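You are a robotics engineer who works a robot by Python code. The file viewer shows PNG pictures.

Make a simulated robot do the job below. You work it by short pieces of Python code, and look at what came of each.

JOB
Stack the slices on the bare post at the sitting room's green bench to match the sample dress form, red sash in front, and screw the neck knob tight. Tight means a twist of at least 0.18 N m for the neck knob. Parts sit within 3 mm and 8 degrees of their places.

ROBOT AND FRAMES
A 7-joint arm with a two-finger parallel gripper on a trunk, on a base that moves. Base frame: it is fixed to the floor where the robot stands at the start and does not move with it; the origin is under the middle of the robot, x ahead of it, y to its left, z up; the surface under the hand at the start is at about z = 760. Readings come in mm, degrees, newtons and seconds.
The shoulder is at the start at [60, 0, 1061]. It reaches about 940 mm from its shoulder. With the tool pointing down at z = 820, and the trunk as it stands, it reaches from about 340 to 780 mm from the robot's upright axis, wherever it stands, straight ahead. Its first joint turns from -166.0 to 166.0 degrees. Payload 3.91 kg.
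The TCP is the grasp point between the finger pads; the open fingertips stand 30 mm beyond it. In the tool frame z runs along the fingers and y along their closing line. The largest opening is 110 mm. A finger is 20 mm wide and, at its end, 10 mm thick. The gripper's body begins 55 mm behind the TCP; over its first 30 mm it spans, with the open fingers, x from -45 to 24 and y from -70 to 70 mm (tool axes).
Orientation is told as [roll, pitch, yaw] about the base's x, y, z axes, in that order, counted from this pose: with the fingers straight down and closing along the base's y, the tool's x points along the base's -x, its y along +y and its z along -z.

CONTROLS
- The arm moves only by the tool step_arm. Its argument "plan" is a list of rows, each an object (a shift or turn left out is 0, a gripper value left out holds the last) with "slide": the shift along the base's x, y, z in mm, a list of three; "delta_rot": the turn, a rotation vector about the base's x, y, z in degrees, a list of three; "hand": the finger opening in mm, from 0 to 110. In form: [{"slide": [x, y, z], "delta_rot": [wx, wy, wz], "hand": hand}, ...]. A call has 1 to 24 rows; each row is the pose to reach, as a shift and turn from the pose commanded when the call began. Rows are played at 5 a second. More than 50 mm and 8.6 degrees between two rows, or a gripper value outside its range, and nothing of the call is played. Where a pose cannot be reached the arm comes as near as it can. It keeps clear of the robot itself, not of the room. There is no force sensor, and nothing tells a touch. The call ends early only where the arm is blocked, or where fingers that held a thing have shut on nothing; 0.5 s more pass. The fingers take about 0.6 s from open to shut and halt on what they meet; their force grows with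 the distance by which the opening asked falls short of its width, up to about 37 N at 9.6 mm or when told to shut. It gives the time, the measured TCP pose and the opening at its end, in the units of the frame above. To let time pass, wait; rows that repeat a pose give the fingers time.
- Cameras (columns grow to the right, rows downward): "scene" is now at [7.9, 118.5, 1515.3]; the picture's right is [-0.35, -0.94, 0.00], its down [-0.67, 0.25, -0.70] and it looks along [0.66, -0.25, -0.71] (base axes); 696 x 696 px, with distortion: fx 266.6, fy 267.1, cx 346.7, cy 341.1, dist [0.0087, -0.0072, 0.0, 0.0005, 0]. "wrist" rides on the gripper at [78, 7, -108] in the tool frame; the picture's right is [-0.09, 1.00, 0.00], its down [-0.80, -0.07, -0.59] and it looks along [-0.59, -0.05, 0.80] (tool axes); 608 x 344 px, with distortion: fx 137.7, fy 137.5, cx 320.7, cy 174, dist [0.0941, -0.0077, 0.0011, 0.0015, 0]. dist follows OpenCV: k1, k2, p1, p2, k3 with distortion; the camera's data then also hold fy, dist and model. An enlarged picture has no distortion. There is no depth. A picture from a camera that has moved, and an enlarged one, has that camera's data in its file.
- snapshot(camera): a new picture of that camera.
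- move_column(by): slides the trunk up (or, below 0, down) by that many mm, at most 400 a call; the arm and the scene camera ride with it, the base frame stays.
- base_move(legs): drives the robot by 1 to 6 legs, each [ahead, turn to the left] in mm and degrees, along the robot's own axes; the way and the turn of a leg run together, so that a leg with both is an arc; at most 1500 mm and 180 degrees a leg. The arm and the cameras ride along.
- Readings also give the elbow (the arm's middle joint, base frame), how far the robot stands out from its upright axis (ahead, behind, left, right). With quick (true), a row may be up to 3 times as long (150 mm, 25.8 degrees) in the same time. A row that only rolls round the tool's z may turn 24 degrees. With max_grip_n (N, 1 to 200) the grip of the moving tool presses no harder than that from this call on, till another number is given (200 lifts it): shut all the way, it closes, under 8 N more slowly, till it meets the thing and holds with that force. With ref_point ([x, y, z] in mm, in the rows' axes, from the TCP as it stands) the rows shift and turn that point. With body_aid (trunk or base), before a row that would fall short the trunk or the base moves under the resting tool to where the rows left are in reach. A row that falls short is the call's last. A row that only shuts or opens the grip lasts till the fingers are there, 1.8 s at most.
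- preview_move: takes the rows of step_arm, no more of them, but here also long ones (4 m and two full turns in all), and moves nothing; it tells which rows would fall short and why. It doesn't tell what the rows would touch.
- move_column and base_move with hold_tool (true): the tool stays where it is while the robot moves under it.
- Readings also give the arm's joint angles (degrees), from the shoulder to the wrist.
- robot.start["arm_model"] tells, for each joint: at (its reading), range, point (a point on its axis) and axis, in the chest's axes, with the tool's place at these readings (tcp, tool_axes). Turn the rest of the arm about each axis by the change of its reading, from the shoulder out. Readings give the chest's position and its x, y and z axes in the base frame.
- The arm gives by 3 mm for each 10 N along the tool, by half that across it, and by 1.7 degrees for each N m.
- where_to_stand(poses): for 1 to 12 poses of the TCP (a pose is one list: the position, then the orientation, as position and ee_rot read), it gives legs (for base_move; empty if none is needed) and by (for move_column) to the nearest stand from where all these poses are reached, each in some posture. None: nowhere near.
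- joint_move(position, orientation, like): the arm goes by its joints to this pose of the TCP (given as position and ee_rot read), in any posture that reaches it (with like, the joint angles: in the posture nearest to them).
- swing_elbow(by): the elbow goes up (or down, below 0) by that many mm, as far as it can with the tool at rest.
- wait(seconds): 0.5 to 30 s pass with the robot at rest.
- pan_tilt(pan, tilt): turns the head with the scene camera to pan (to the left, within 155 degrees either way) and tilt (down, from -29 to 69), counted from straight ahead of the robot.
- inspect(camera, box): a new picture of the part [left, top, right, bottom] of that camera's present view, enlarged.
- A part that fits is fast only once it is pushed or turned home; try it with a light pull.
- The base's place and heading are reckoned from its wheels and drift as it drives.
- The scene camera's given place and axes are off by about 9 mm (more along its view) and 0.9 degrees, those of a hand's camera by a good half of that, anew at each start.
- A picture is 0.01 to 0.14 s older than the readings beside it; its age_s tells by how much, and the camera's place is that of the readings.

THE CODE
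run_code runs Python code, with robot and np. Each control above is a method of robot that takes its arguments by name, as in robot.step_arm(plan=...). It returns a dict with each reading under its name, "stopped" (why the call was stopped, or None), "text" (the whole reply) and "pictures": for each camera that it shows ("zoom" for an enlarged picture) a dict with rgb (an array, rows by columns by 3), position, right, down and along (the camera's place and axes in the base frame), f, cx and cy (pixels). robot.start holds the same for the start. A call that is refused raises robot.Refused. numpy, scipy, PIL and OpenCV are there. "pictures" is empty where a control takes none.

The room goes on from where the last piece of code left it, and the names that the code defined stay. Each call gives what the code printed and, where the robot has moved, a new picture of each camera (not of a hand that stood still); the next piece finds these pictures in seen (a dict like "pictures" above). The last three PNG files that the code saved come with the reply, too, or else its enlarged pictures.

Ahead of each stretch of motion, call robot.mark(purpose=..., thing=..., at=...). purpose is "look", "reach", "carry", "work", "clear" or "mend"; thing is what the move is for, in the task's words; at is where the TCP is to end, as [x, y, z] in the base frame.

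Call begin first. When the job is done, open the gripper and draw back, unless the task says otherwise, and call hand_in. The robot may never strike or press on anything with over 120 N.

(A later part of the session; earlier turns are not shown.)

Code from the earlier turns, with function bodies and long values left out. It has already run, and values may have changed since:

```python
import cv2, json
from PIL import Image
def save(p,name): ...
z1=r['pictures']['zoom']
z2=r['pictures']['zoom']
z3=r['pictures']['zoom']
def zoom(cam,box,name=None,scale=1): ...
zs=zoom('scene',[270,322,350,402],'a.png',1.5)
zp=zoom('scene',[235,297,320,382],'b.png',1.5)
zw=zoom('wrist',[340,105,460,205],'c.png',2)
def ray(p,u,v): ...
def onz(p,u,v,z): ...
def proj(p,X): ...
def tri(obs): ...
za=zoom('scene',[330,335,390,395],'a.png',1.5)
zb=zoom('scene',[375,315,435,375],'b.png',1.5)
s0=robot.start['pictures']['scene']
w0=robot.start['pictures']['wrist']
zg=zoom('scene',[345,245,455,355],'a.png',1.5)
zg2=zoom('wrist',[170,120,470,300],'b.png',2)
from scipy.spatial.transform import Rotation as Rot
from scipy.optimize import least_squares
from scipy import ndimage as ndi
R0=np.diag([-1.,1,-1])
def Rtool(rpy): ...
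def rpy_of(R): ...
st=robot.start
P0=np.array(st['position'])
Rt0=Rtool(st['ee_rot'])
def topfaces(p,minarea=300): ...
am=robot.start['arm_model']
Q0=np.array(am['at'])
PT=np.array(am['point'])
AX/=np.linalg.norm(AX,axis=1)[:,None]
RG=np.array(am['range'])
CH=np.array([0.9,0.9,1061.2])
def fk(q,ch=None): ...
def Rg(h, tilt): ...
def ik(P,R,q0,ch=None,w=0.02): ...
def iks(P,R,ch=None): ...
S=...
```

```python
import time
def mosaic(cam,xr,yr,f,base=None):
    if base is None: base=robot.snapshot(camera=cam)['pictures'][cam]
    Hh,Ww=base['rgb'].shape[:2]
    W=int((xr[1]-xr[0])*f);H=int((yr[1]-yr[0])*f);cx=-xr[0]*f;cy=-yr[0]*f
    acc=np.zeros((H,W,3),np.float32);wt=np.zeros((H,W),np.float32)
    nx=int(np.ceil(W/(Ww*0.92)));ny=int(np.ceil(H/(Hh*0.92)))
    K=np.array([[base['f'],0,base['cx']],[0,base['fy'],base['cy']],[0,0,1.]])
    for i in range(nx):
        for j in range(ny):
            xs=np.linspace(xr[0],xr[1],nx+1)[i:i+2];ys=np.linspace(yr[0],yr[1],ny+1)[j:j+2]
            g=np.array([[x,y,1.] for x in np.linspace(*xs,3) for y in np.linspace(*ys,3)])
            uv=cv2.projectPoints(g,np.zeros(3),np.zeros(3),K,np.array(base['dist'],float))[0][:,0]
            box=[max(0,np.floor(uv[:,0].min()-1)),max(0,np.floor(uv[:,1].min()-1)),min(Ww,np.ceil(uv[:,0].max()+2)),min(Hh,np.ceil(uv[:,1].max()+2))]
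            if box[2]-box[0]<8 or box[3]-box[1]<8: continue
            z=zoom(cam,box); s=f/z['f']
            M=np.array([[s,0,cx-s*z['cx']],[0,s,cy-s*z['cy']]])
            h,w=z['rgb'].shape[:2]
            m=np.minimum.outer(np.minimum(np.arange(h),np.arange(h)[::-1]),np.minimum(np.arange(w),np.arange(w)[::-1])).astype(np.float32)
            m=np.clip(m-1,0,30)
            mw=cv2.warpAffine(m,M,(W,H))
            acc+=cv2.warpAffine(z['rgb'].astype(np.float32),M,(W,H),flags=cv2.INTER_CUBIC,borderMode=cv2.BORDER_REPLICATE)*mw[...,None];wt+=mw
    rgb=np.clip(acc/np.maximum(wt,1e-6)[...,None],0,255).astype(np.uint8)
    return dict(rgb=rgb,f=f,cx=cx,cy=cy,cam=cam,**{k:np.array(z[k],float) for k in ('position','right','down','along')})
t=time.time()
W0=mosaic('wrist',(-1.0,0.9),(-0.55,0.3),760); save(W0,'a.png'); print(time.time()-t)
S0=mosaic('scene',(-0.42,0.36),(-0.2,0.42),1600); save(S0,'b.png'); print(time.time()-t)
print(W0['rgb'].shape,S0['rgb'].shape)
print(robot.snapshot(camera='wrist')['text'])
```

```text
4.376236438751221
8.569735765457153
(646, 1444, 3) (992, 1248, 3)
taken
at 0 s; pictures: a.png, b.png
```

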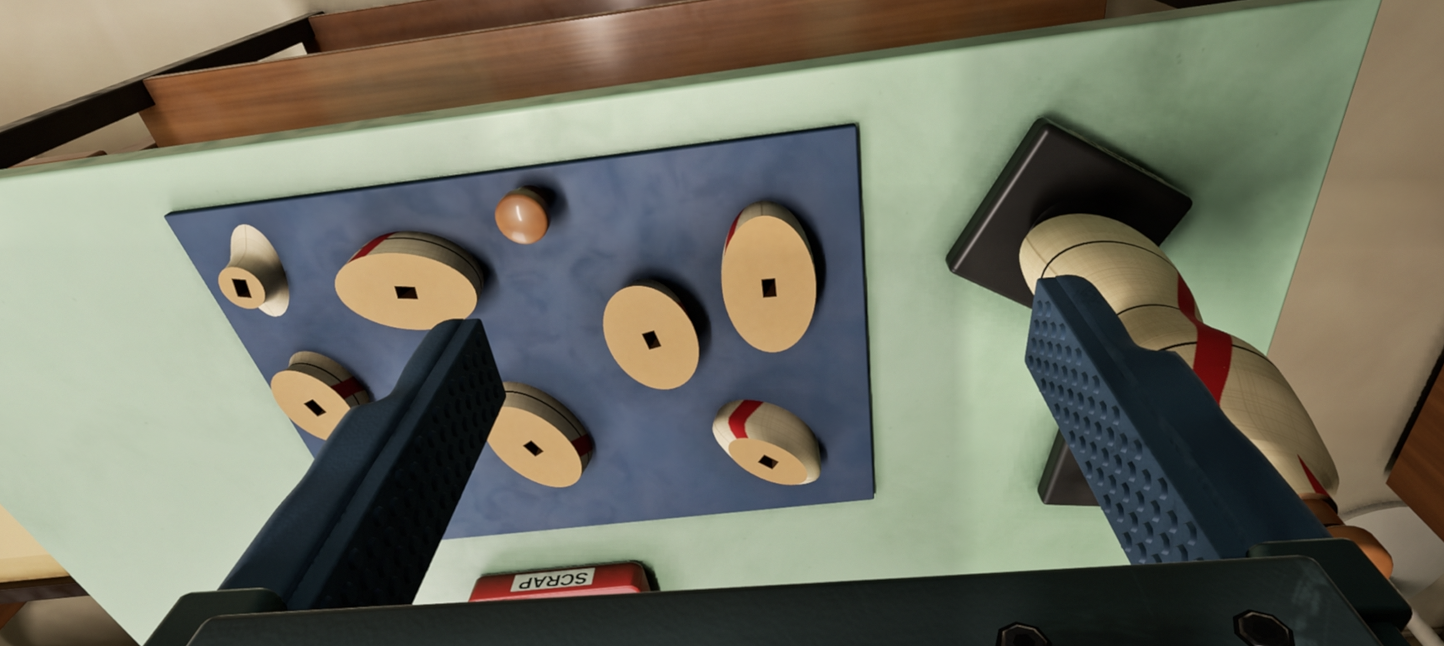

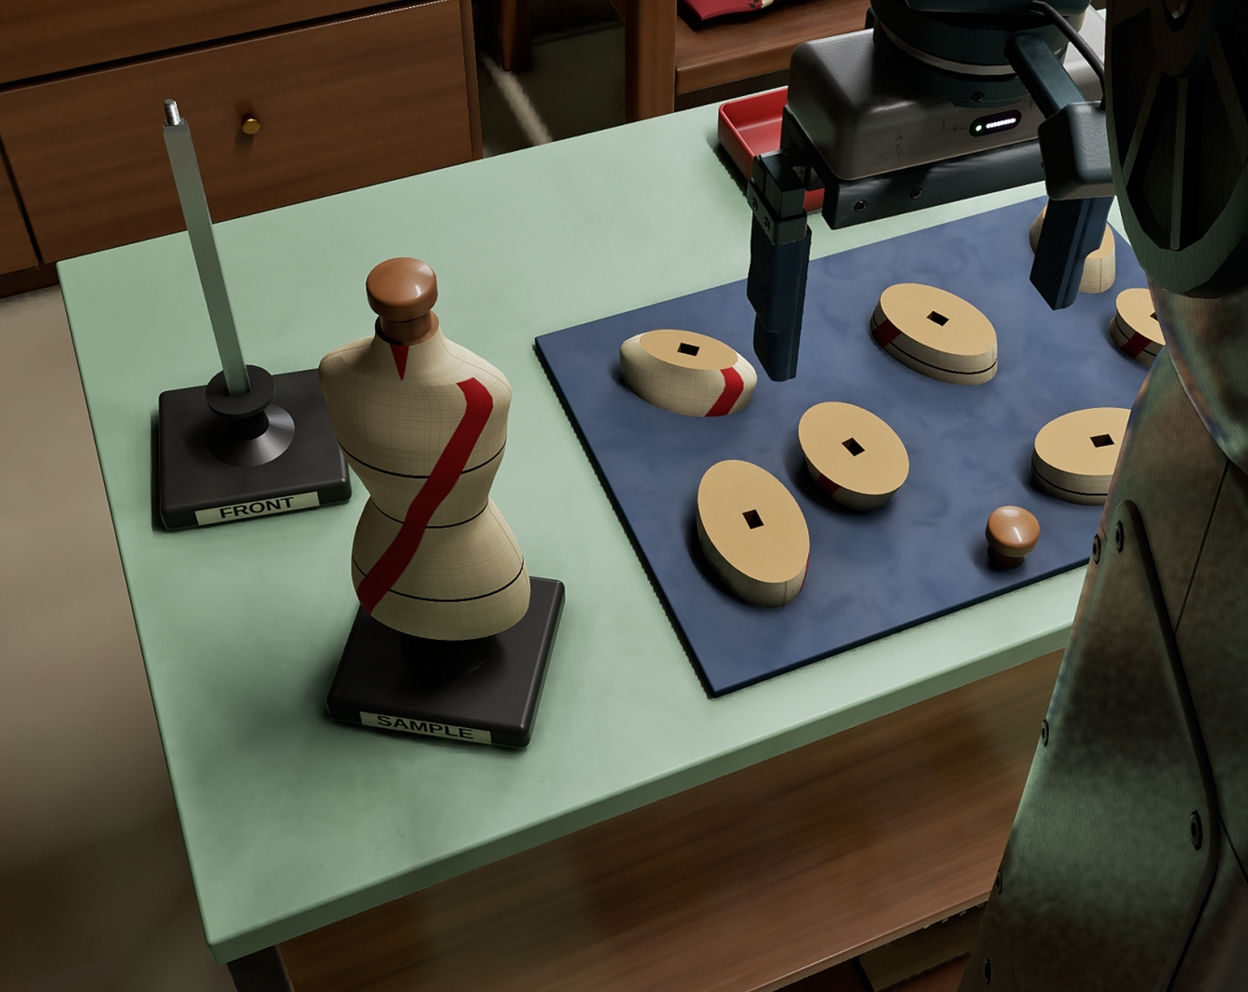

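```python
cmd=np.array([383.7,-131.5,1104.2,180.,0.])   # x,y,z,heading,tilt
hand=110.
LOG=[]
def path_rows(wps,vmax=42,wmax=7.8,blend=60,start=None,nmin=2):
    pts=[cmd.copy() if start is None else np.array(start,float)]+[np.array(w,float) for w in wps]
    dense=[pts[0]]
    def line(a,b):
        for s in np.linspace(0,1,40)[1:]: dense.append(a+(b-a)*s)
    bl=blend if hasattr(blend,'__len__') else [blend]*len(pts)
    for i in range(1,len(pts)-1):
        a,b,c=pts[i-1:i+2];la=np.linalg.norm((a-b)[:3]);lc=np.linalg.norm((c-b)[:3])
        p=b+(a-b)*min(.5,bl[i-1]/max(la,1e-6));q=b+(c-b)*min(.5,bl[i-1]/max(lc,1e-6))
        line(dense[-1],p)
        for s in np.linspace(0,1,30)[1:]: dense.append((1-s)**2*p+2*s*(1-s)*b+s*s*q)
    line(dense[-1],pts[-1]); D=np.array(dense); d=np.diff(D,axis=0)
    cost=np.maximum(np.linalg.norm(d[:,:3],axis=1)/vmax,np.linalg.norm(d[:,3:5],axis=1)/wmax)+1e-9
    s=np.r_[0,np.cumsum(cost)];T=s[-1]
    n=max(nmin,int(np.ceil(T)))
    while True:
        k=np.arange(n);v=np.minimum(1,np.minimum((k+1)/2.5,(n-k)/3.))
        if v.sum()>=T: break
        n+=1
    ss=np.cumsum(v)/v.sum()*T
    return np.stack([np.interp(ss,s,D[:,j]) for j in range(5)],1)
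def mkplan(rows,hands=None):
    Rc=Rg(cmd[3],cmd[4]);plan=[]
    for i,r in enumerate(rows):
        row=dict(slide=[float(x) for x in r[:3]-cmd[:3]],delta_rot=[float(x) for x in np.degrees(Rot.from_matrix(Rg(r[3],r[4])@Rc.T).as_rotvec())])
        if hands is not None and hands[i] is not None: row['hand']=float(hands[i])
        plan.append(row)
    return plan
def report(r):
    global last
    last=r
    P=np.array(r['position']);R=Rtool(r['ee_rot'])
    er=np.degrees(Rot.from_matrix(R@Rg(cmd[3],cmd[4]).T).as_rotvec())
    LOG.append((cmd.copy(),P,R,r['joint angles'],r['chest position']))
    print('t',r['time_s'],'stop',r['stopped'],'P',P,'err',P-cmd[:3],'rot',er,'gap',r['finger_gap'],'q',r['joint angles'],'elbow',r['elbow'],'chest',r['chest position'])
def play(rows,hands=None,**kw):
    global cmd
    for i in range(0,len(rows),24):
        rr=rows[i:i+24]
        r=robot.step_arm(plan=mkplan(rr,None if hands is None else hands[i:i+24]),**kw)
        cmd=np.array(rr[-1],float);report(r)
        if r['stopped']: print(r['text']); raise RuntimeError('stopped')
    return r
def go(wps,hand=None,hand_at=0,vmax=42,wmax=7.8,blend=60,nmin=2,**kw):
    rows=path_rows(wps,vmax,wmax,blend,nmin=nmin)
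    hands=None if hand is None else [hand if i>=hand_at else None for i in range(len(rows))]
    return play(rows,hands,**kw)
def preview(wps,**k):
    rows=path_rows(wps,**k); idx=np.unique(np.linspace(0,len(rows)-1,min(24,len(rows))).round().astype(int))
    print(len(rows),'rows',robot.preview_move(plan=mkplan(rows[idx]))['text'])
def shot(cam,xr,yr,f,name=None):
    m=mosaic(cam,xr,yr,f); m['P']=np.array(last['position']);m['R']=Rtool(last['ee_rot']);m['cmd']=cmd.copy();m['gap']=last['finger_gap'];m['chest']=np.array(last['chest position'])
    if name: save(m,name)
    return m
last=robot.start
for m in (W0,S0): m.update(P=P0,R=Rt0,cmd=cmd.copy(),gap=109.9,chest=CH.copy())
preview([[520,-131,1020,180,20],[560,-131,880,181,50],[531,-131,800,181,50]])
robot.mark(purpose='reach',thing='bottom slice',at=[531,-131,800])
go([[510,-131,1020,180,20]])
W1=shot('wrist',(-1.5,1.3),(-0.9,0.3),600,'a.png')
S1=shot('scene',(-0.42,0.45),(-0.3,0.42),1600,'b.png')
```

```text
12 rows every row is in reach
t 1.7 stop None P [ 511.8 -129.2 1020. ] err [1.8 1.8 0. ] rot [-0.09  0.   -0.17] gap 109.9 q [10.7, 30.1, -4.7, 92.8, -2.8, 76.7, -13.9] elbow [279.9, -46.2, 1368.6] chest [0.9, 0.9, 1061.2]
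at 2 s; pictures: scene, wrist, a.png, b.png
```

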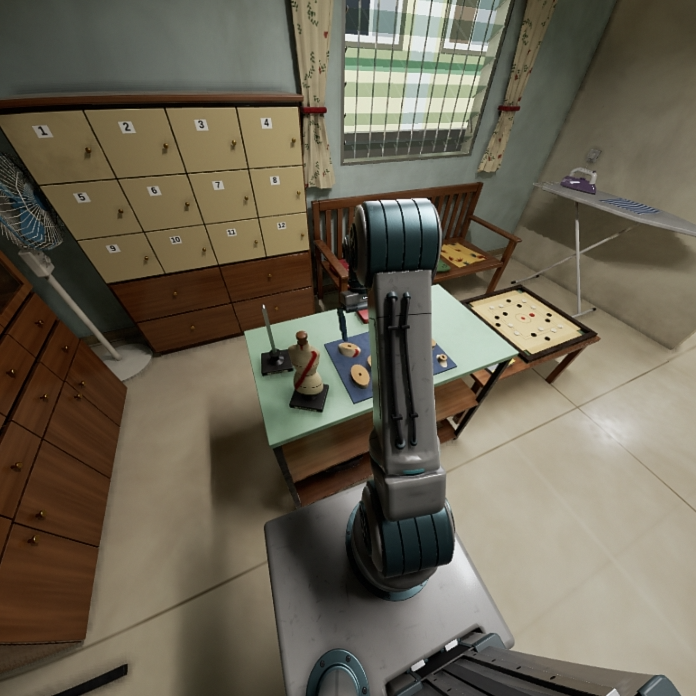

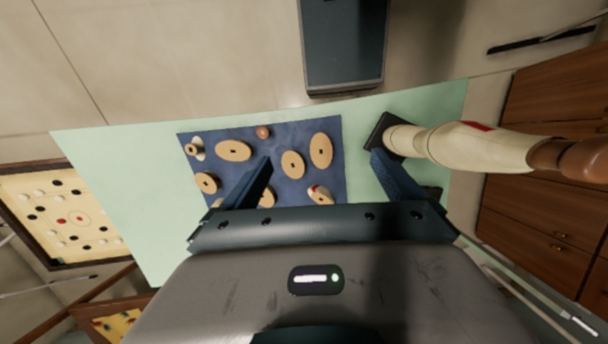

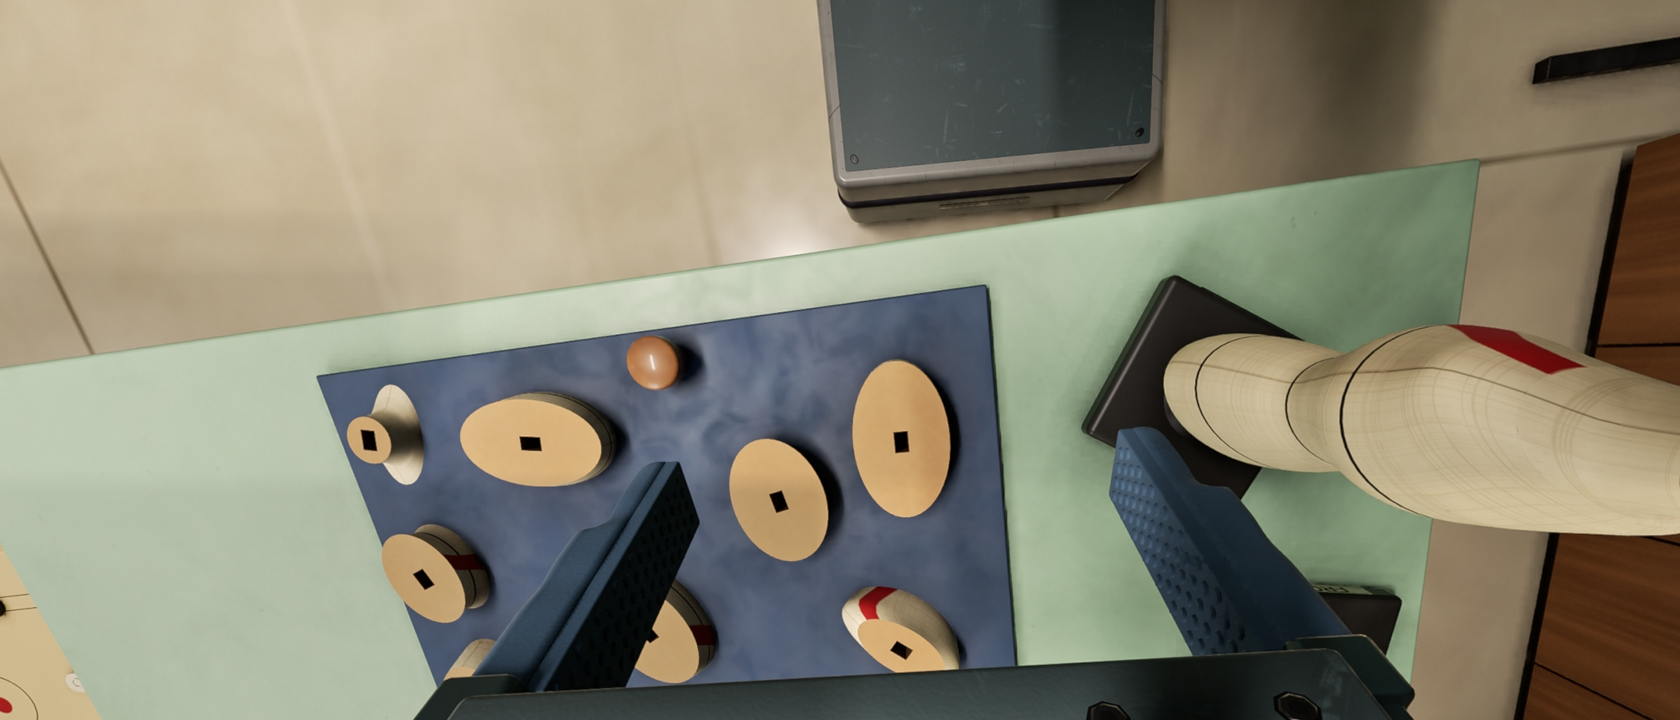

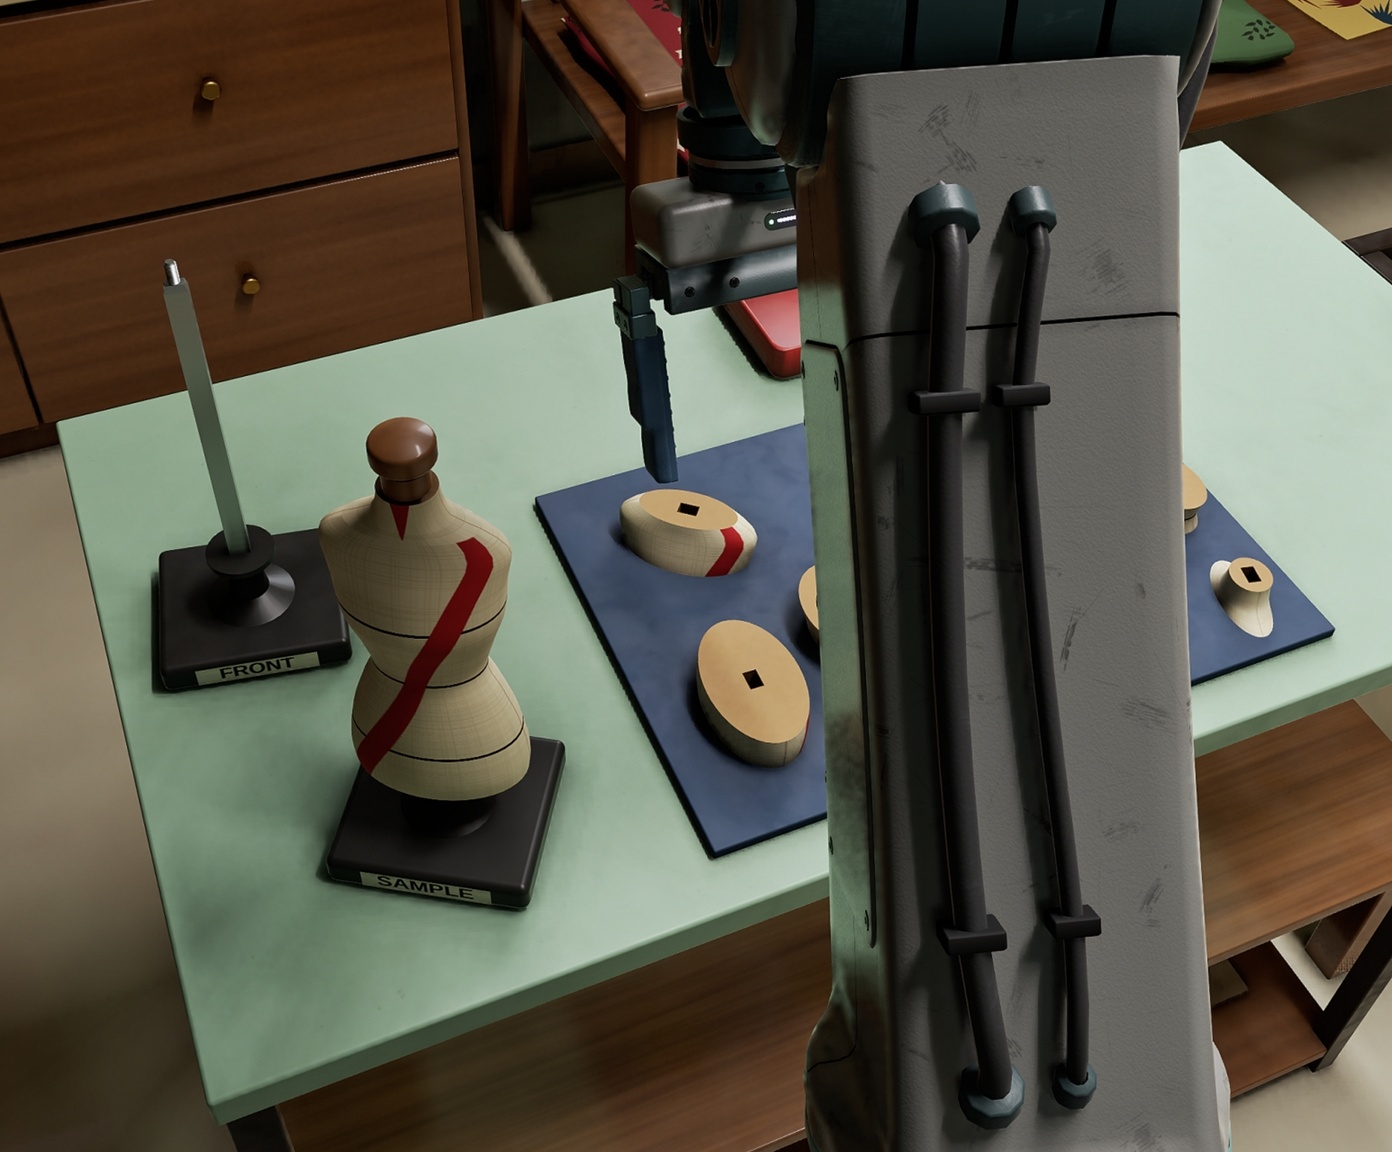

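```python
go([[556,-131,872,181,50]],hand=72)
W2=shot('wrist',(-1.7,1.2),(-0.9,0.3),600,'a.png')
S2=shot('scene',(-0.42,0.45),(-0.3,0.42),1600,'b.png')
for m in (W0,W1,W2):
    print(m['R'].T@(m['position']-m['P']), m['R'].T@m['along']*100,m['R'].T@m['right']*100)
for c,P,R,q,ch in LOG: print(fk(q)[0]-P)
print(fk(Q0)[0]-P0)
for m in (S0,S1,S2): print(m['position'],m['along']*100)
```

```text
t 3.3 stop None P [ 557.6 -131.6  874.3] err [ 1.6 -0.6  2.3] rot [-0.13  0.1   0.05] gap 72.0 q [8.6, 65.9, -5.3, 60.5, -5.9, 102.6, -12.4] elbow [415.4, -55.8, 1181.5] chest [1.3, 0.9, 1061.2]
[  78.7    5.9 -108.5] [-59.19  -5.19  80.44] [-8.82 99.61 -0.06]
[  79.62    4.38 -107.03] [-59.13  -5.09  80.49] [-8.76 99.62 -0.14]
[  78.32    7.14 -106.21] [-59.28  -5.09  80.38] [-8.99 99.6  -0.33]
[-0.27 -0.6   0.89]
[ 0.07  0.79 -0.03]
[1.3 0.2 0.9]
[   7.9  118.5 1515.3] [ 65.87 -24.66 -71.09]
[   7.9  118.5 1515.3] [ 65.87 -24.65 -71.09]
[   8.4  118.5 1515.3] [ 65.84 -24.65 -71.11]
at 3 s; pictures: scene, wrist, a.png, b.png
```

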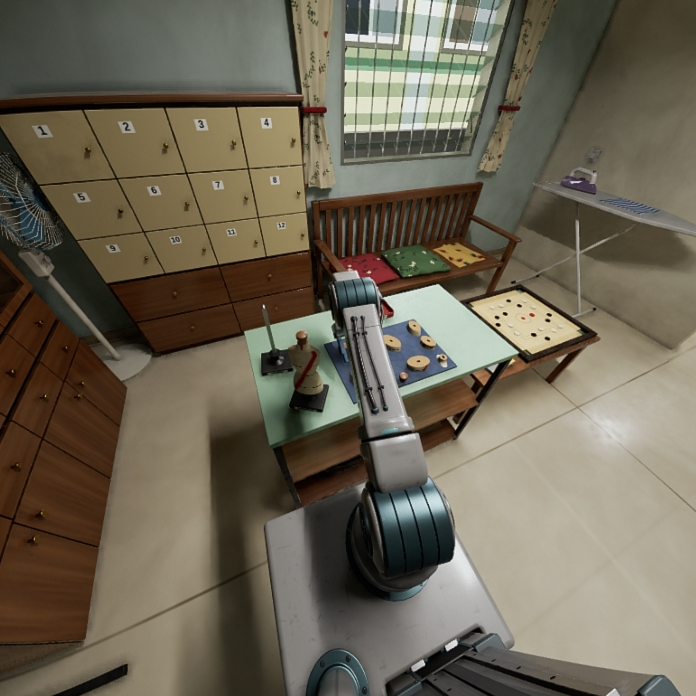

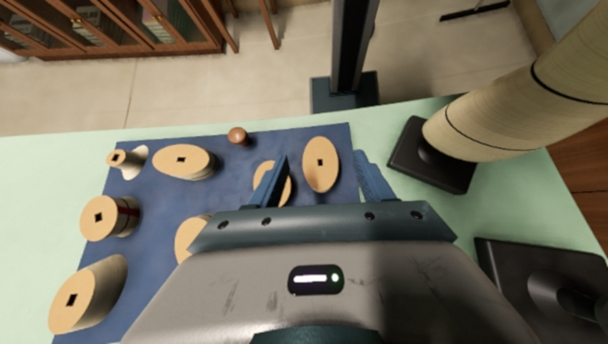

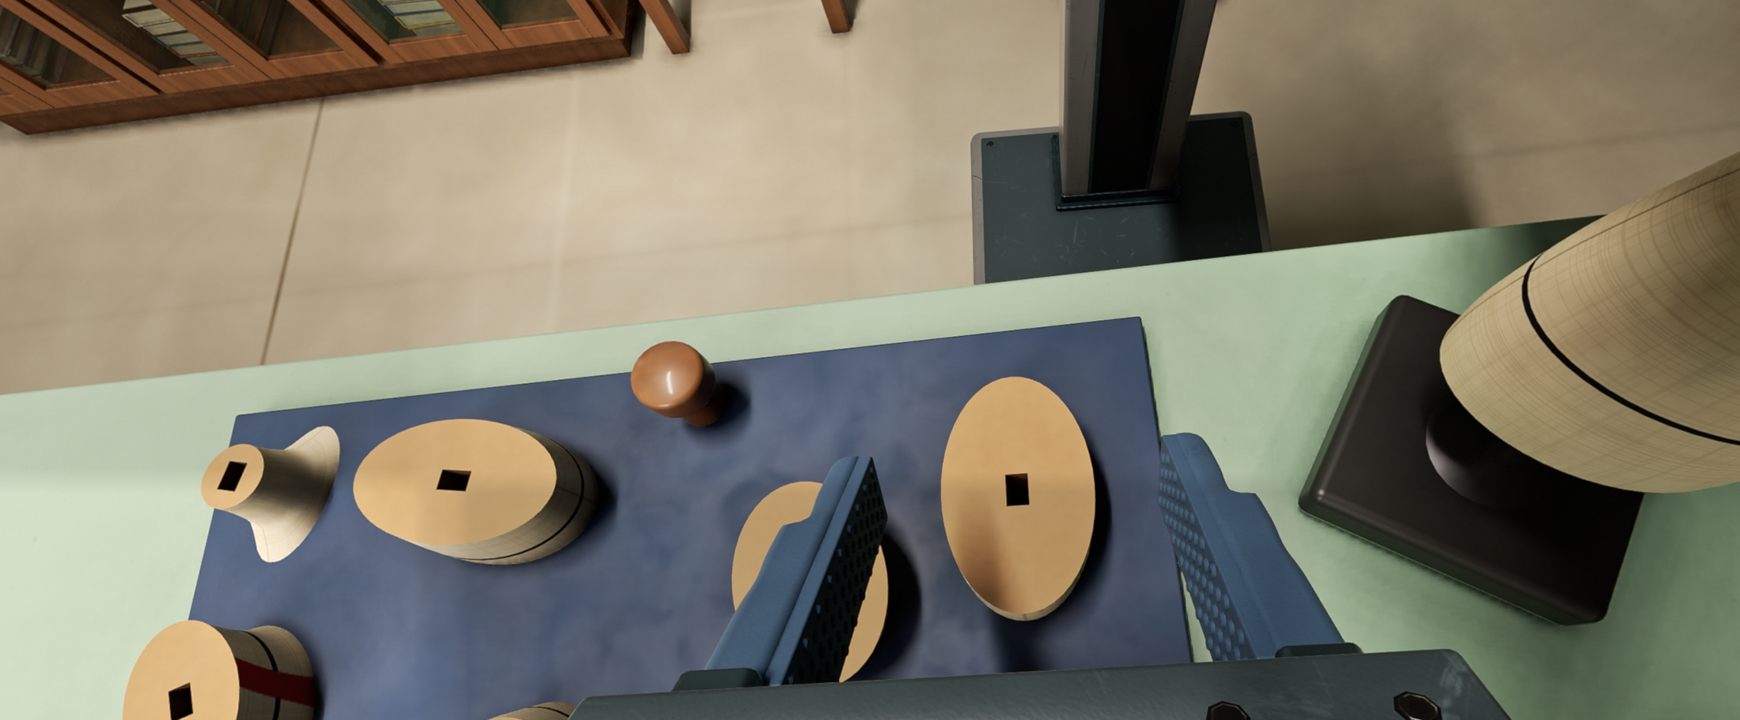

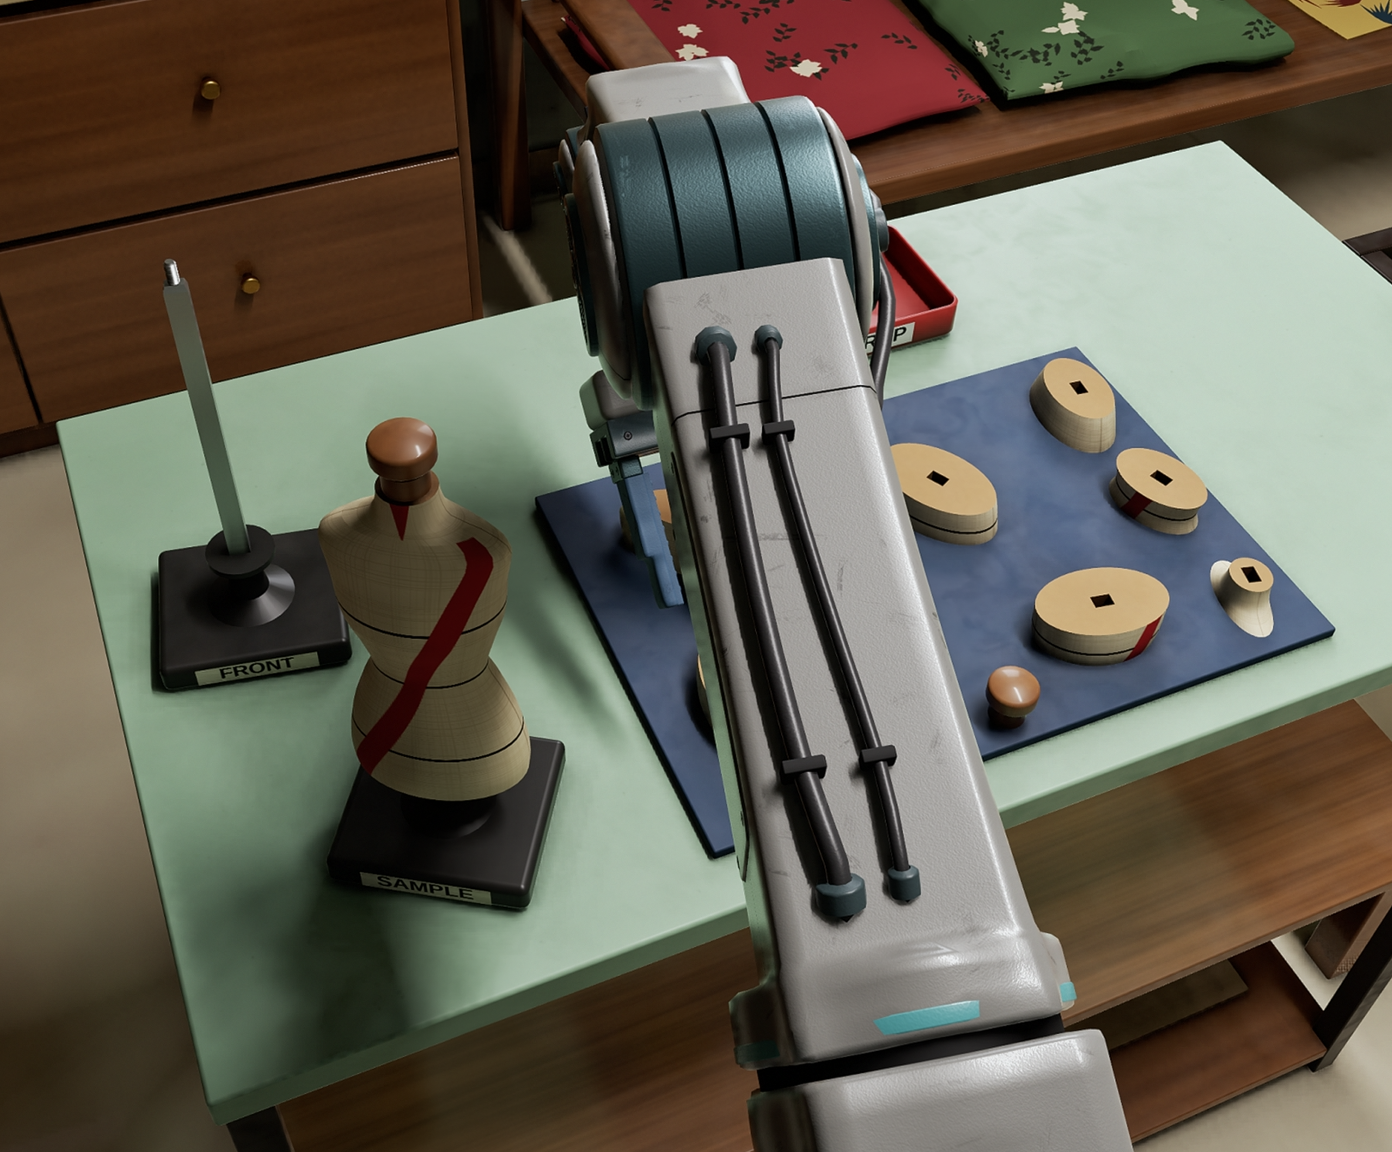

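```python
W2g=shot('wrist',(-1.75,-0.9),(0.1,1.05),700,'a.png')
W2p=shot('wrist',(0.9,1.75),(0.3,1.05),700,'b.png')
def samp(im,pts):
    pts=np.asarray(pts,np.float32);sh=pts.shape[:-1]
    p=pts.reshape(-1,1,2) if pts.ndim==2 else pts
    return cv2.remap(im,np.ascontiguousarray(p[...,0]),np.ascontiguousarray(p[...,1]),cv2.INTER_LINEAR,borderMode=cv2.BORDER_REPLICATE).reshape(*sh,-1)
def fimg(p):
    if 'fl' not in p: p['fl']=cv2.GaussianBlur(p['rgb'].astype(np.float32),(0,0),0.6)
    return p['fl']
def edge_pts(p,pts,nrm,w=3.,minstr=3):
    ts=np.arange(-w,w+.01,.25);G=pts[:,None,:]+ts[None,:,None]*nrm[:,None,:]
    v=samp(fimg(p),G);g=np.linalg.norm(np.gradient(v,axis=1),axis=2)*4
    g=ndi.gaussian_filter1d(g,2,axis=1);out=[];ok=[]
    for i in range(len(pts)):
        k=int(np.argmax(g[i]));good=0<k<len(ts)-1 and g[i,k]>minstr
        d=0.5*(g[i,k-1]-g[i,k+1])/(g[i,k-1]-2*g[i,k]+g[i,k+1]-1e-9) if good else 0
        out.append(pts[i]+(ts[k]+d*.25)*nrm[i]);ok.append(good)
    return np.array(out),np.array(ok)
def edge_line(p,a,b,w=3.,lo=.18,hi=.82,ret=False):
    a=np.array(a,float);b=np.array(b,float);L=np.linalg.norm(b-a);d=(b-a)/L;n=np.array([-d[1],d[0]])
    N=int(np.clip(L,6,150));pts=a+np.linspace(lo,hi,N)[:,None]*(b-a)
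    e,ok=edge_pts(p,pts,np.tile(n,(N,1)),w);e=e[ok]
    vx,vy,x0,y0=cv2.fitLine(e.astype(np.float32),cv2.DIST_HUBER,0.4,.001,.001).ravel()
    l=np.array([-vy,vx,vy*x0-vx*y0],float)
    return (l,e) if ret else l
def isect(l,m): x=np.cross(l,m);return x[:2]/x[2]
def refine_quad(p,q,w=2.5):
    q=np.array(q,float)
    for it in range(2):
        ls=[edge_line(p,q[i],q[(i+1)%4],w) for i in range(4)]
        q=np.array([isect(ls[i-1],ls[i]) for i in range(4)])
    return q
def hole_quad(p,u,v,rad=30,thr=0.72):
    u=int(u);v=int(v);x0=max(0,u-rad);y0=max(0,v-rad)
    im=fimg(p)[y0:v+rad,x0:u+rad,0]
    m=im<np.percentile(im,85)*thr;lab,n=ndi.label(m)
    idx=ndi.distance_transform_edt(lab==0,return_indices=True)[1][:,v-y0,u-x0];l=lab[idx[0],idx[1]]
    c=max(cv2.findContours((lab==l).astype(np.uint8),cv2.RETR_EXTERNAL,cv2.CHAIN_APPROX_NONE)[0],key=len)
    h=cv2.convexHull(c)[:,0].astype(float)
    import itertools
    best=max(itertools.combinations(range(len(h)),4),key=lambda I:cv2.contourArea(h[list(I)].astype(np.float32)))
    q=h[list(best)];cc=q.mean(0);q=q+(q-cc)/np.linalg.norm(q-cc,axis=1)[:,None]*0.9
    return refine_quad(p,q+[x0,y0])
def qcen(q):
    H=np.c_[q,np.ones(4)];return isect(np.cross(H[0],H[2]),np.cross(H[1],H[3]))
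V=dict(W0=W0,W1=W1,W2=W2,S0=S0,S2=S2,W2g=W2g,W2p=W2p)
seeds=dict(W0=dict(A=(768,461),B=(769,288),C=(652,340),D=(533,448),E=(406,292),F=(315,407),H=(241,288)),
 W1=dict(A=(901,650),B=(901,441),C=(779,501),E=(530,443),F=(424,579),H=(368,440)),
 W2=dict(B=(1017,490),E=(454,480),H=(232,476)),
 S0=dict(A=(689,349),B=(753,519),C=(853,446),D=(938,318),E=(1102,441)),
 S2=dict(F=(1162,477),G=(1078,387),H=(1252,574)))
HQ={};tiles=[]
for vn,ss in seeds.items():
    for n,(u,v) in ss.items():
        q=hole_quad(V[vn],u,v,26);HQ[vn,n]=q
        t=cv2.resize(V[vn]['rgb'][v-25:v+25,u-25:u+25],None,fx=4,fy=4,interpolation=cv2.INTER_CUBIC).copy()
        cv2.polylines(t,[np.round((q-[u-25,v-25]+.5)*4-.5).astype(np.int32)],True,(0,255,0),1);cv2.putText(t,vn+n,(2,14),0,.5,(255,0,0));tiles.append(t)
def sheet(tiles,nc,name):
    tiles=list(tiles)
    while len(tiles)%nc: tiles.append(tiles[0]*0)
    Image.fromarray(np.vstack([np.hstack(tiles[i:i+nc]) for i in range(0,len(tiles),nc)])).save(name)
sheet(tiles,6,'c.png')
```

```text
at 3 s; pictures: a.png, b.png, c.png
```

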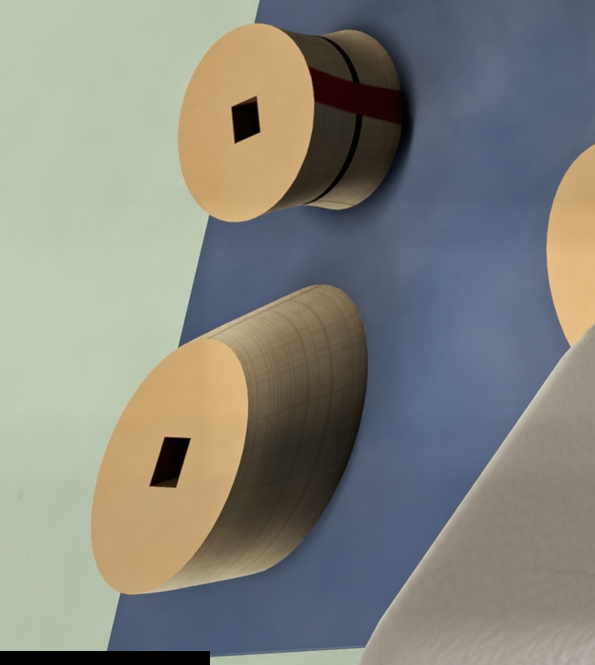

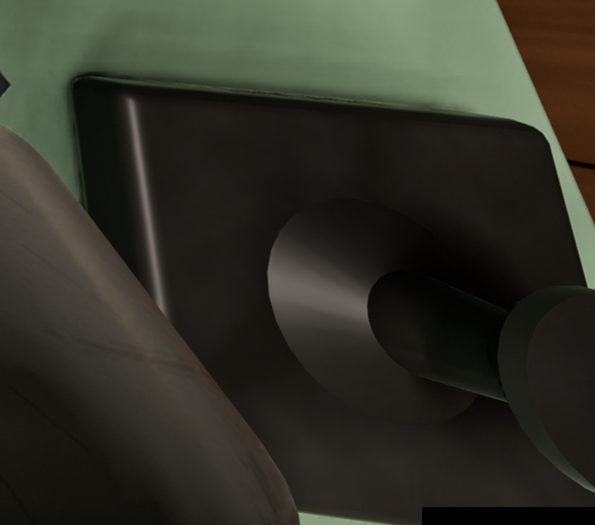

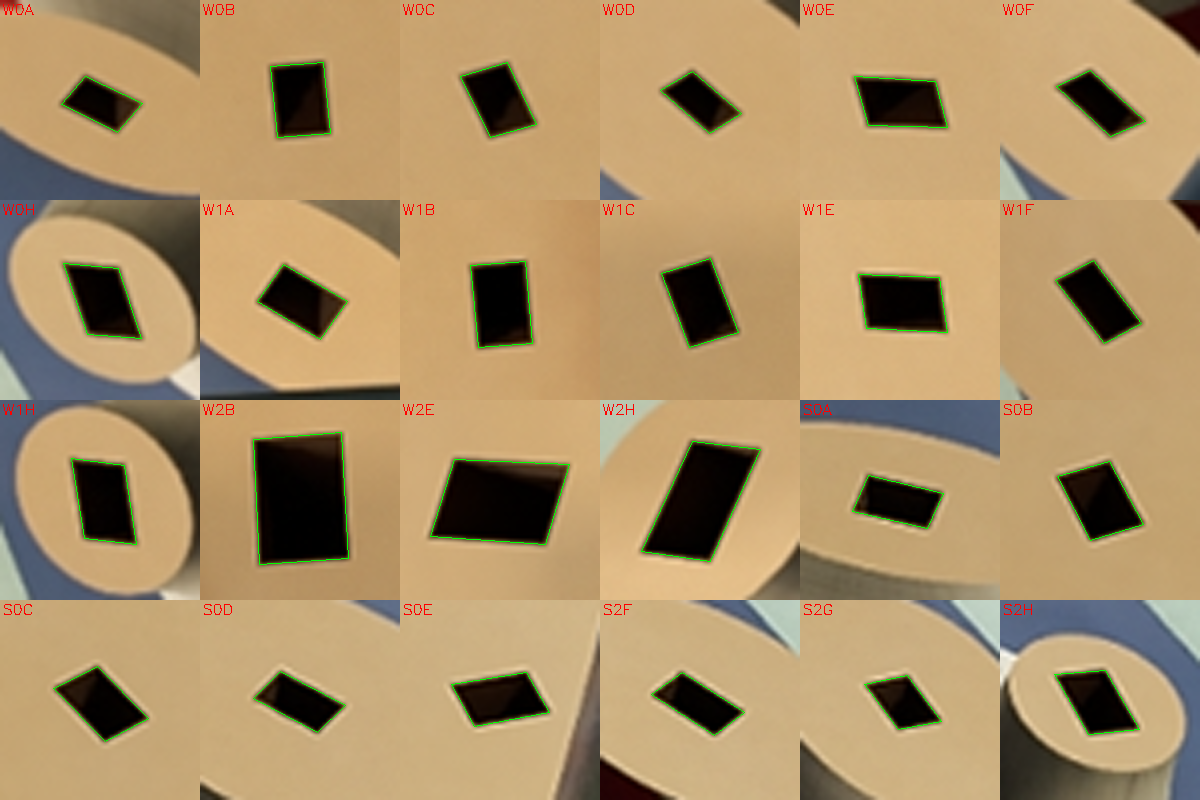

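```python
HQ['W2g','F']=hole_quad(W2g,245,120,45);HQ['W2g','G']=hole_quad(W2g,170,462,45)
def crops(items,name,nc=6,r=20,k=6):
    tiles=[]
    for vn,n,(u,v) in items:
        M=np.array([[k,0,r*k-k*u],[0,k,r*k-k*v]],float)
        t=cv2.warpAffine(V[vn]['rgb'],M,(2*r*k,2*r*k),flags=cv2.INTER_CUBIC)
        if t.mean()<80: t=(255*(t/255.)**0.6).astype(np.uint8)
        c=r*k
        for d in ((1,0),(-1,0),(0,1),(0,-1)): cv2.line(t,(c+d[0]*8,c+d[1]*8),(c+d[0]*24,c+d[1]*24),(255,0,255),1)
        t[c,c]=(255,0,255);cv2.putText(t,vn+' '+n,(2,14),0,.5,(255,0,0));tiles.append(t)
    sheet(tiles,nc,name)
MAN=[('W0','m1',(873,498)),('W0','m2',(857,126)),('W0','m3',(164,216)),
('W1','m2',(986,286)),('W1','m3',(316,376)),('W1','t2',(1479,160)),
('W2','m2',(1141,317)),('W2','m3',(236,416)),
('S2','m1',(536,497)),('S2','m2',(715,854)),('S2','m3',(1335,630)),('S2','m4',(1076,347)),('S2','t1',(56,422)),('S2','t2',(212,1108)),('S2','t4',(1221,141)),
('W0','f-+',(481,319)),('W0','f--',(506,397)),('W0','f++',(1037,279)),('W0','f+-',(1025,358)),
('W2','f-+',(872,457)),('W2','f--',(888,518)),('W2','f++',(1162,436)),('W2','f+-',(1158,498)),
('S0','f-+',(1056,309)),('S0','f--',(1029,278)),('S0','f++',(795,378)),('S0','s1',(860,205)),('S0','s2',(916,193)),
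('S1','s1',(690,291)),('S1','s2',(734,282)),('S2','s1',(627,436)),('W0','s1',(1263,630)),('W0','s2',(1024,641))]
V['S1']=S1
crops(MAN,'a.png')
```

```text
at 3 s; pictures: a.png
```

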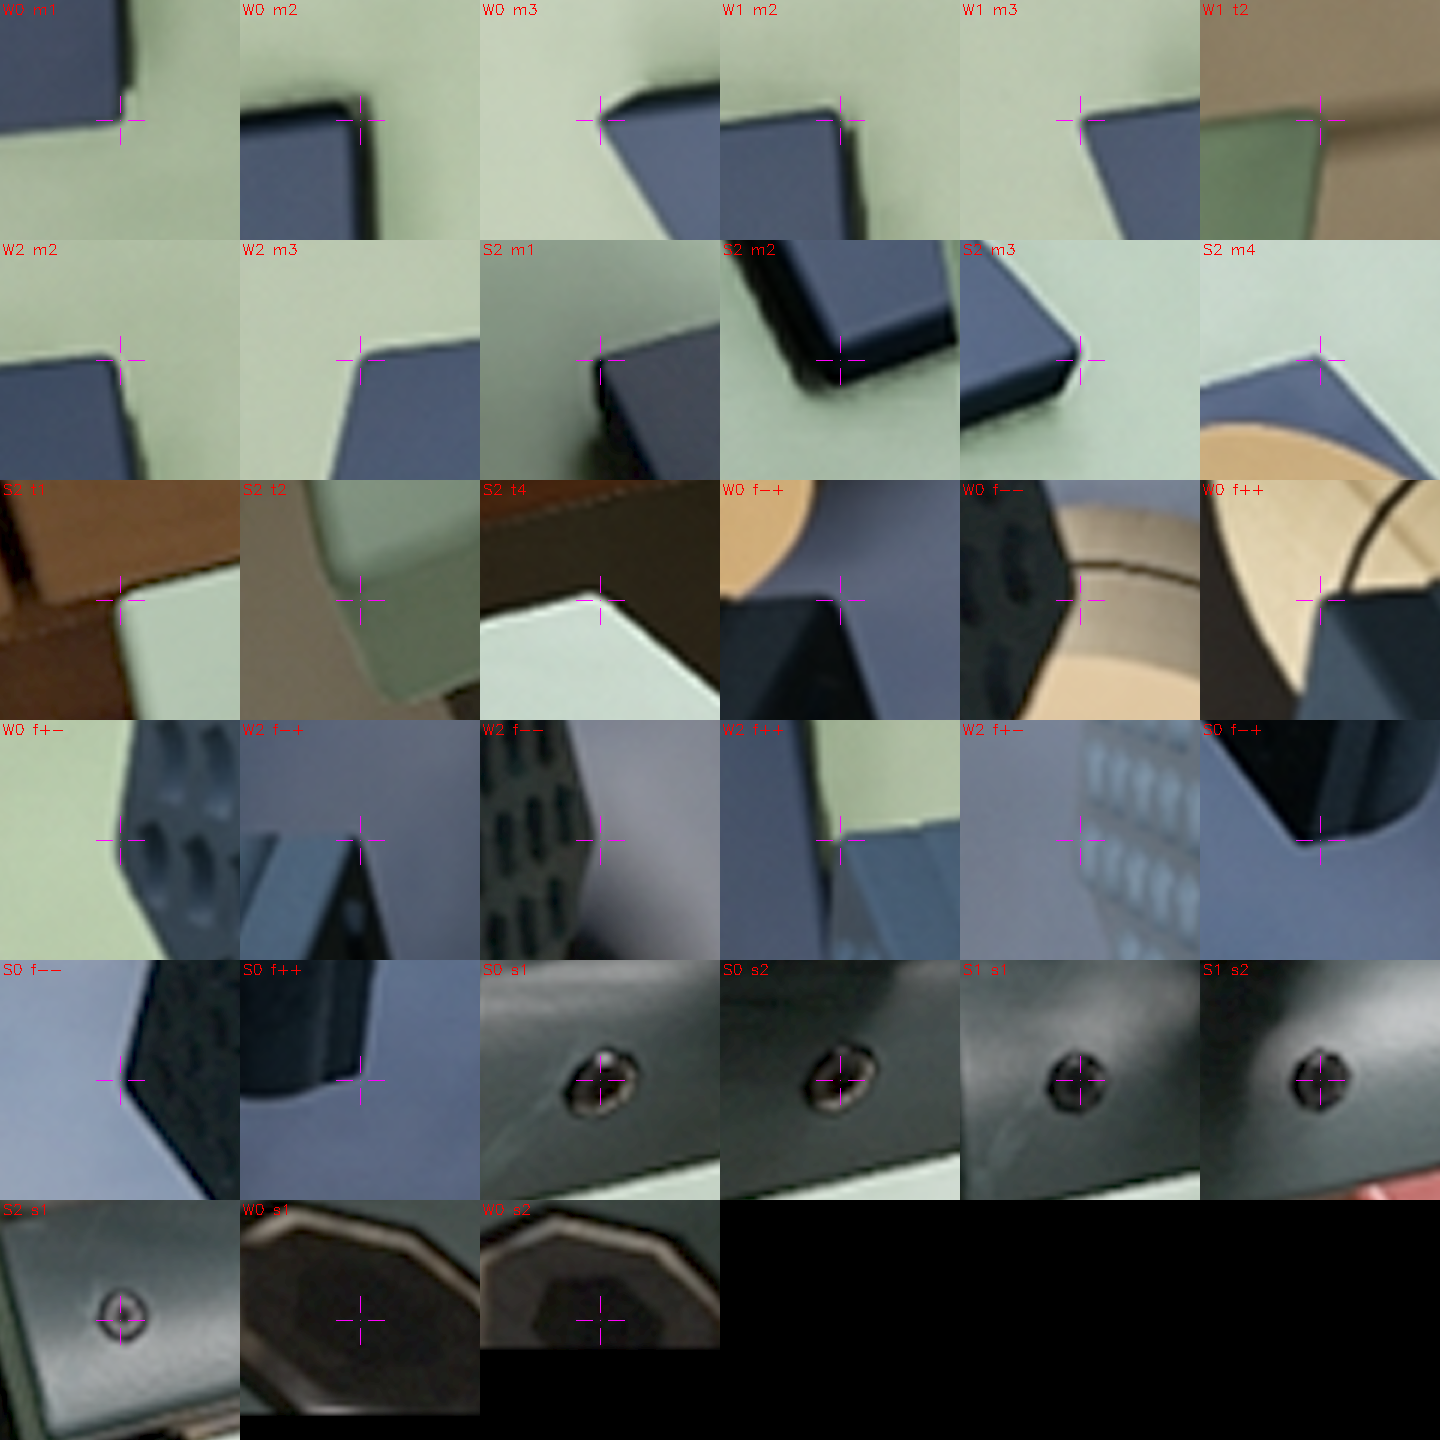

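```python
OBS=[('W0','m1',(873,498.3)),('W0','m2',(855.3,126.3)),('W0','m3',(163.8,215.7)),
('W1','m2',(985.5,284.7)),('W1','m3',(316,375.8)),('W1','t2',(1479.8,157.8)),
('W2','m2',(1140.3,316)),('W2','m3',(236.2,415.1)),
('S2','m1',(535.3,496.6)),('S2','m2',(714.5,854)),('S2','m3',(1335.3,629.3)),('S2','m4',(1075.8,346.3)),('S2','t1',(55.3,421)),('S2','t2',(208.7,1108)),
('W0','f-+',(480.5,318.4)),('W0','f--',(505.7,395.5)),('W0','f++',(1036.8,278.6)),('W0','f+-',(1024,359.5)),
('W2','f-+',(871.5,456.2)),('W2','f--',(887.5,518)),('W2','f++',(1161.7,435.5)),('W2','f+-',(1157.2,501)),
('S0','f-+',(1052.8,310.3)),('S0','f--',(1029.3,278.5)),('S0','f++',(795.3,377.3)),('S0','s1',(860.2,205.4)),('S0','s2',(916,192.6)),
('S1','s1',(689.3,291.3)),('S1','s2',(734,282)),('S2','s1',(627.6,435.3)),('W0','s1',(1263,629)),('W0','s2',(1024,640)),('W2','s2',(1228,715.5))]
OBS=[(a,b,np.array(c),1.5 if b[0] in 'ts' and a[0]=='W' else (1.0 if b[0] in 'ft' else 0.6)) for a,b,c in OBS if b!='t1'][:-1]
for (vn,n),q in HQ.items(): OBS.append((vn,n,qcen(q),0.3))
V['zg2']=zg2; zg2.update(cam='wrist',P=P0,R=Rt0,cmd=W0['cmd'],gap=109.9,chest=CH.copy())
OBS+= [('zg2','s3',np.array([397.,401])/2-.25,1.),('zg2','s4',np.array([237.,410])/2-.25,1.)]
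def camR(m): 
    U,_,Vt=np.linalg.svd(np.stack([m['right'],m['down'],m['along']],1));return U@Vt
rv=lambda w: cv2.Rodrigues(np.radians(np.array(w,float)))[0]
lg=lambda R: np.degrees(cv2.Rodrigues(R)[0].ravel())
QJ={tuple(P0):Q0}
def BA(verbose=True):
    global HE,SC,WP,TP,SOL
    for c,P,R,q,ch in LOG: QJ[tuple(P)]=q
    used=sorted({o[0] for o in OBS});keys=[]
    for vn in used:
        k=tuple(V[vn]['P'])
        if k not in keys: keys.append(k)
    ws={tuple(m['P']):m for m in V.values() if m['cam']=='wrist'}
    anyv={tuple(m['P']):m for m in V.values()}
    hp=np.clip(np.mean([m['R'].T@(m['position']-m['P']) for m in ws.values()],0),[77.5,6.5,-108.5],[78.5,7.5,-107.5])
    hR=Rot.from_matrix([m['R'].T@camR(m) for m in ws.values()]).mean().as_matrix()
    sR=camR(S0);sp=S0['position']
    names=sorted({o[1] for o in OBS if o[1][0] not in 'fs'})
    x0=[np.zeros(12),[10,30,0,14,51,27,-65],np.zeros(6*len(keys))]
    for n in names:
        o=[o for o in OBS if o[1]==n][0]
        x0.append(WP[n] if n in WP else onz(V[o[0]],*o[2],780))
    x0=np.concatenate(x0);nk=len(keys)
    FK={k:fk(QJ[k],anyv[k]['chest']) for k in keys};CR={k:camR(ws[k]) for k in keys if k in ws}
    def unpack(x):
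        he=(hp+x[0:3],rv(x[3:6])@hR);sc=(sp+x[6:9],rv(x[9:12])@sR)
        tp={k:(np.array(k)+x[19+6*i:22+6*i],rv(x[22+6*i:25+6*i])@anyv[k]['R']) for i,k in enumerate(keys)}
        return he,sc,tp,dict(zip(names,x[19+6*nk:].reshape(-1,3)))
    def f(x,det=False):
        he,sc,tp,wp=unpack(x);g=x[12:19];res=[];D=[]
        for vn,n,uv,s in OBS:
            m=V[vn];P,R=tp[tuple(m['P'])]
            if n[0]=='f': X=P+R@np.array([g[0]*(1 if n[2]=='+' else -1),(m['gap']/2+g[2])*(1 if n[1]=='+' else -1),g[1]])
            elif n[0]=='s': X=P+R@np.array([g[3],{'1':g[4],'2':g[5],'3':-g[5],'4':-g[4]}[n[1]],g[6]])
            else: X=wp[n]
            cp,cR=(P+R@he[0],R@he[1]) if m['cam']=='wrist' else (sc[0]+[0,0,m['position'][2]-sp[2]],sc[1])
            c=cR.T@(X-cp);e=np.array([m['f']*c[0]/c[2]+m['cx'],m['f']*c[1]/c[2]+m['cy']])-uv
            res.append(e/s);D.append((vn,n,e))
        if det: return D
        res+=[x[0:3]/3,x[3:6]/.5,x[6:9]/7,x[9:12]/.8,[(g[0]-10)/1,(g[1]-30)/.4,g[2]/.3]]
        for k in keys:
            P,R=tp[k];m=anyv[k]
            res+=[(P-m['P'])/.8,lg(R@m['R'].T)/.15,(P-FK[k][0])/1.,lg(R@FK[k][1].T)/.2]
            if k in ws: res+=[(P+R@hp-ws[k]['position'])/.8,lg(R@hR@CR[k].T)/.15]
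        mz=[wp[n][2] for n in names if n[0]=='m'];res.append((np.array(mz)-np.mean(mz))/.2)
        return np.concatenate(res)
    s=least_squares(f,x0,loss='soft_l1',f_scale=2,x_scale='jac',max_nfev=60);SOL=s
    HE,SC,TP,wp=unpack(s.x);WP.update(wp)
    sd=np.sqrt(np.diag(np.linalg.pinv(s.jac.T@s.jac)))
    if verbose:
        print('cost',s.cost,len(s.fun)-len(s.x));print('he',s.x[:6],sd[:6]);print('sc',s.x[6:12],sd[6:12]);print('g',s.x[12:19])
        for i,k in enumerate(keys): print('pose',np.array(k),s.x[19+6*i:25+6*i],'vs cmd',TP[k][0]-anyv[k]['cmd'][:3],'vs fk',TP[k][0]-FK[k][0], 'vs cam',(TP[k][0]+TP[k][1]@hp-ws[k]['position']) if k in ws else '')
        for i,n in enumerate(names): print(n,wp[n],sd[19+6*nk+3*i:22+6*nk+3*i])
        print([(a,b,e.round(1).tolist()) for a,b,e in f(s.x,True) if np.abs(e).max()>0.9])
WP={}
BA()
```

```text
cost 22.992318006534063 115
he [ 1.84 -0.47  2.48 -0.17 -0.25 -0.63] [0.6  0.18 0.7  0.06 0.16 0.07]
sc [ 0.5   0.94 -0.69 -1.36  0.13  0.25] [2.02 1.4  1.86 0.08 0.15 0.09]
g [  9.51  30.03   0.45  23.02  45.57  25.05 -63.33]
pose [ 383.7 -131.5 1104.2] [ 0.58 -0.15  0.68 -0.03 -0.02  0.  ] vs cmd [ 0.58 -0.15  0.68] vs fk [-0.72 -0.35 -0.22] vs cam [ 0.75  0.5  -0.35]
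pose [ 511.8 -129.2 1020. ] [-0.83 -1.15  0.21  0.07  0.09  0.05] vs cmd [0.97 0.65 0.21] vs fk [-0.56 -0.55 -0.69] vs cam [0.59 0.77 0.33]
pose [ 557.6 -131.6  874.3] [-0.23  0.67 -0.5   0.03 -0.12 -0.11] vs cmd [1.37 0.07 1.8 ] vs fk [-0.7  -0.12 -0.46] vs cam [ 0.4  -0.08  0.54]
A [ 647.65 -144.93  799.43] [0.97 0.51 1.18]
B [ 516.68 -135.04  791.8 ] [0.62 0.43 0.81]
C [ 547.11 -211.99  791.98] [0.72 0.54 0.97]
D [ 629.44 -310.35  790.3 ] [2.02 1.34 2.4 ]
E [ 501.17 -354.44  793.8 ] [0.68 0.82 0.83]
F [ 581.65 -447.77  791.39] [0.85 1.13 0.96]
G [ 676.49 -442.22  791.18] [1.06 1.28 1.18]
H [ 492.22 -455.36  789.56] [0.76 1.11 0.87]
m1 [719.68 -66.45 766.83] [1.56 0.68 0.89]
m2 [432.2  -79.48 766.78] [0.7  0.51 0.86]
m3 [ 452.18 -496.62  766.84] [0.83 1.29 0.88]
m4 [ 738.98 -482.61  766.82] [1.8  1.58 0.89]
t2 [387.37 196.79 758.33] [1.01 1.11 1.3 ]
[('W1', 't2', [-1.0, -1.0]), ('S2', 'm2', [-0.6, -1.2]), ('W0', 'f+-', [0.1, 1.0]), ('W2', 'f+-', [-0.4, -1.6]), ('W0', 's2', [-0.0, 1.8])]
at 3 s; pictures: none, as the robot has not moved
```

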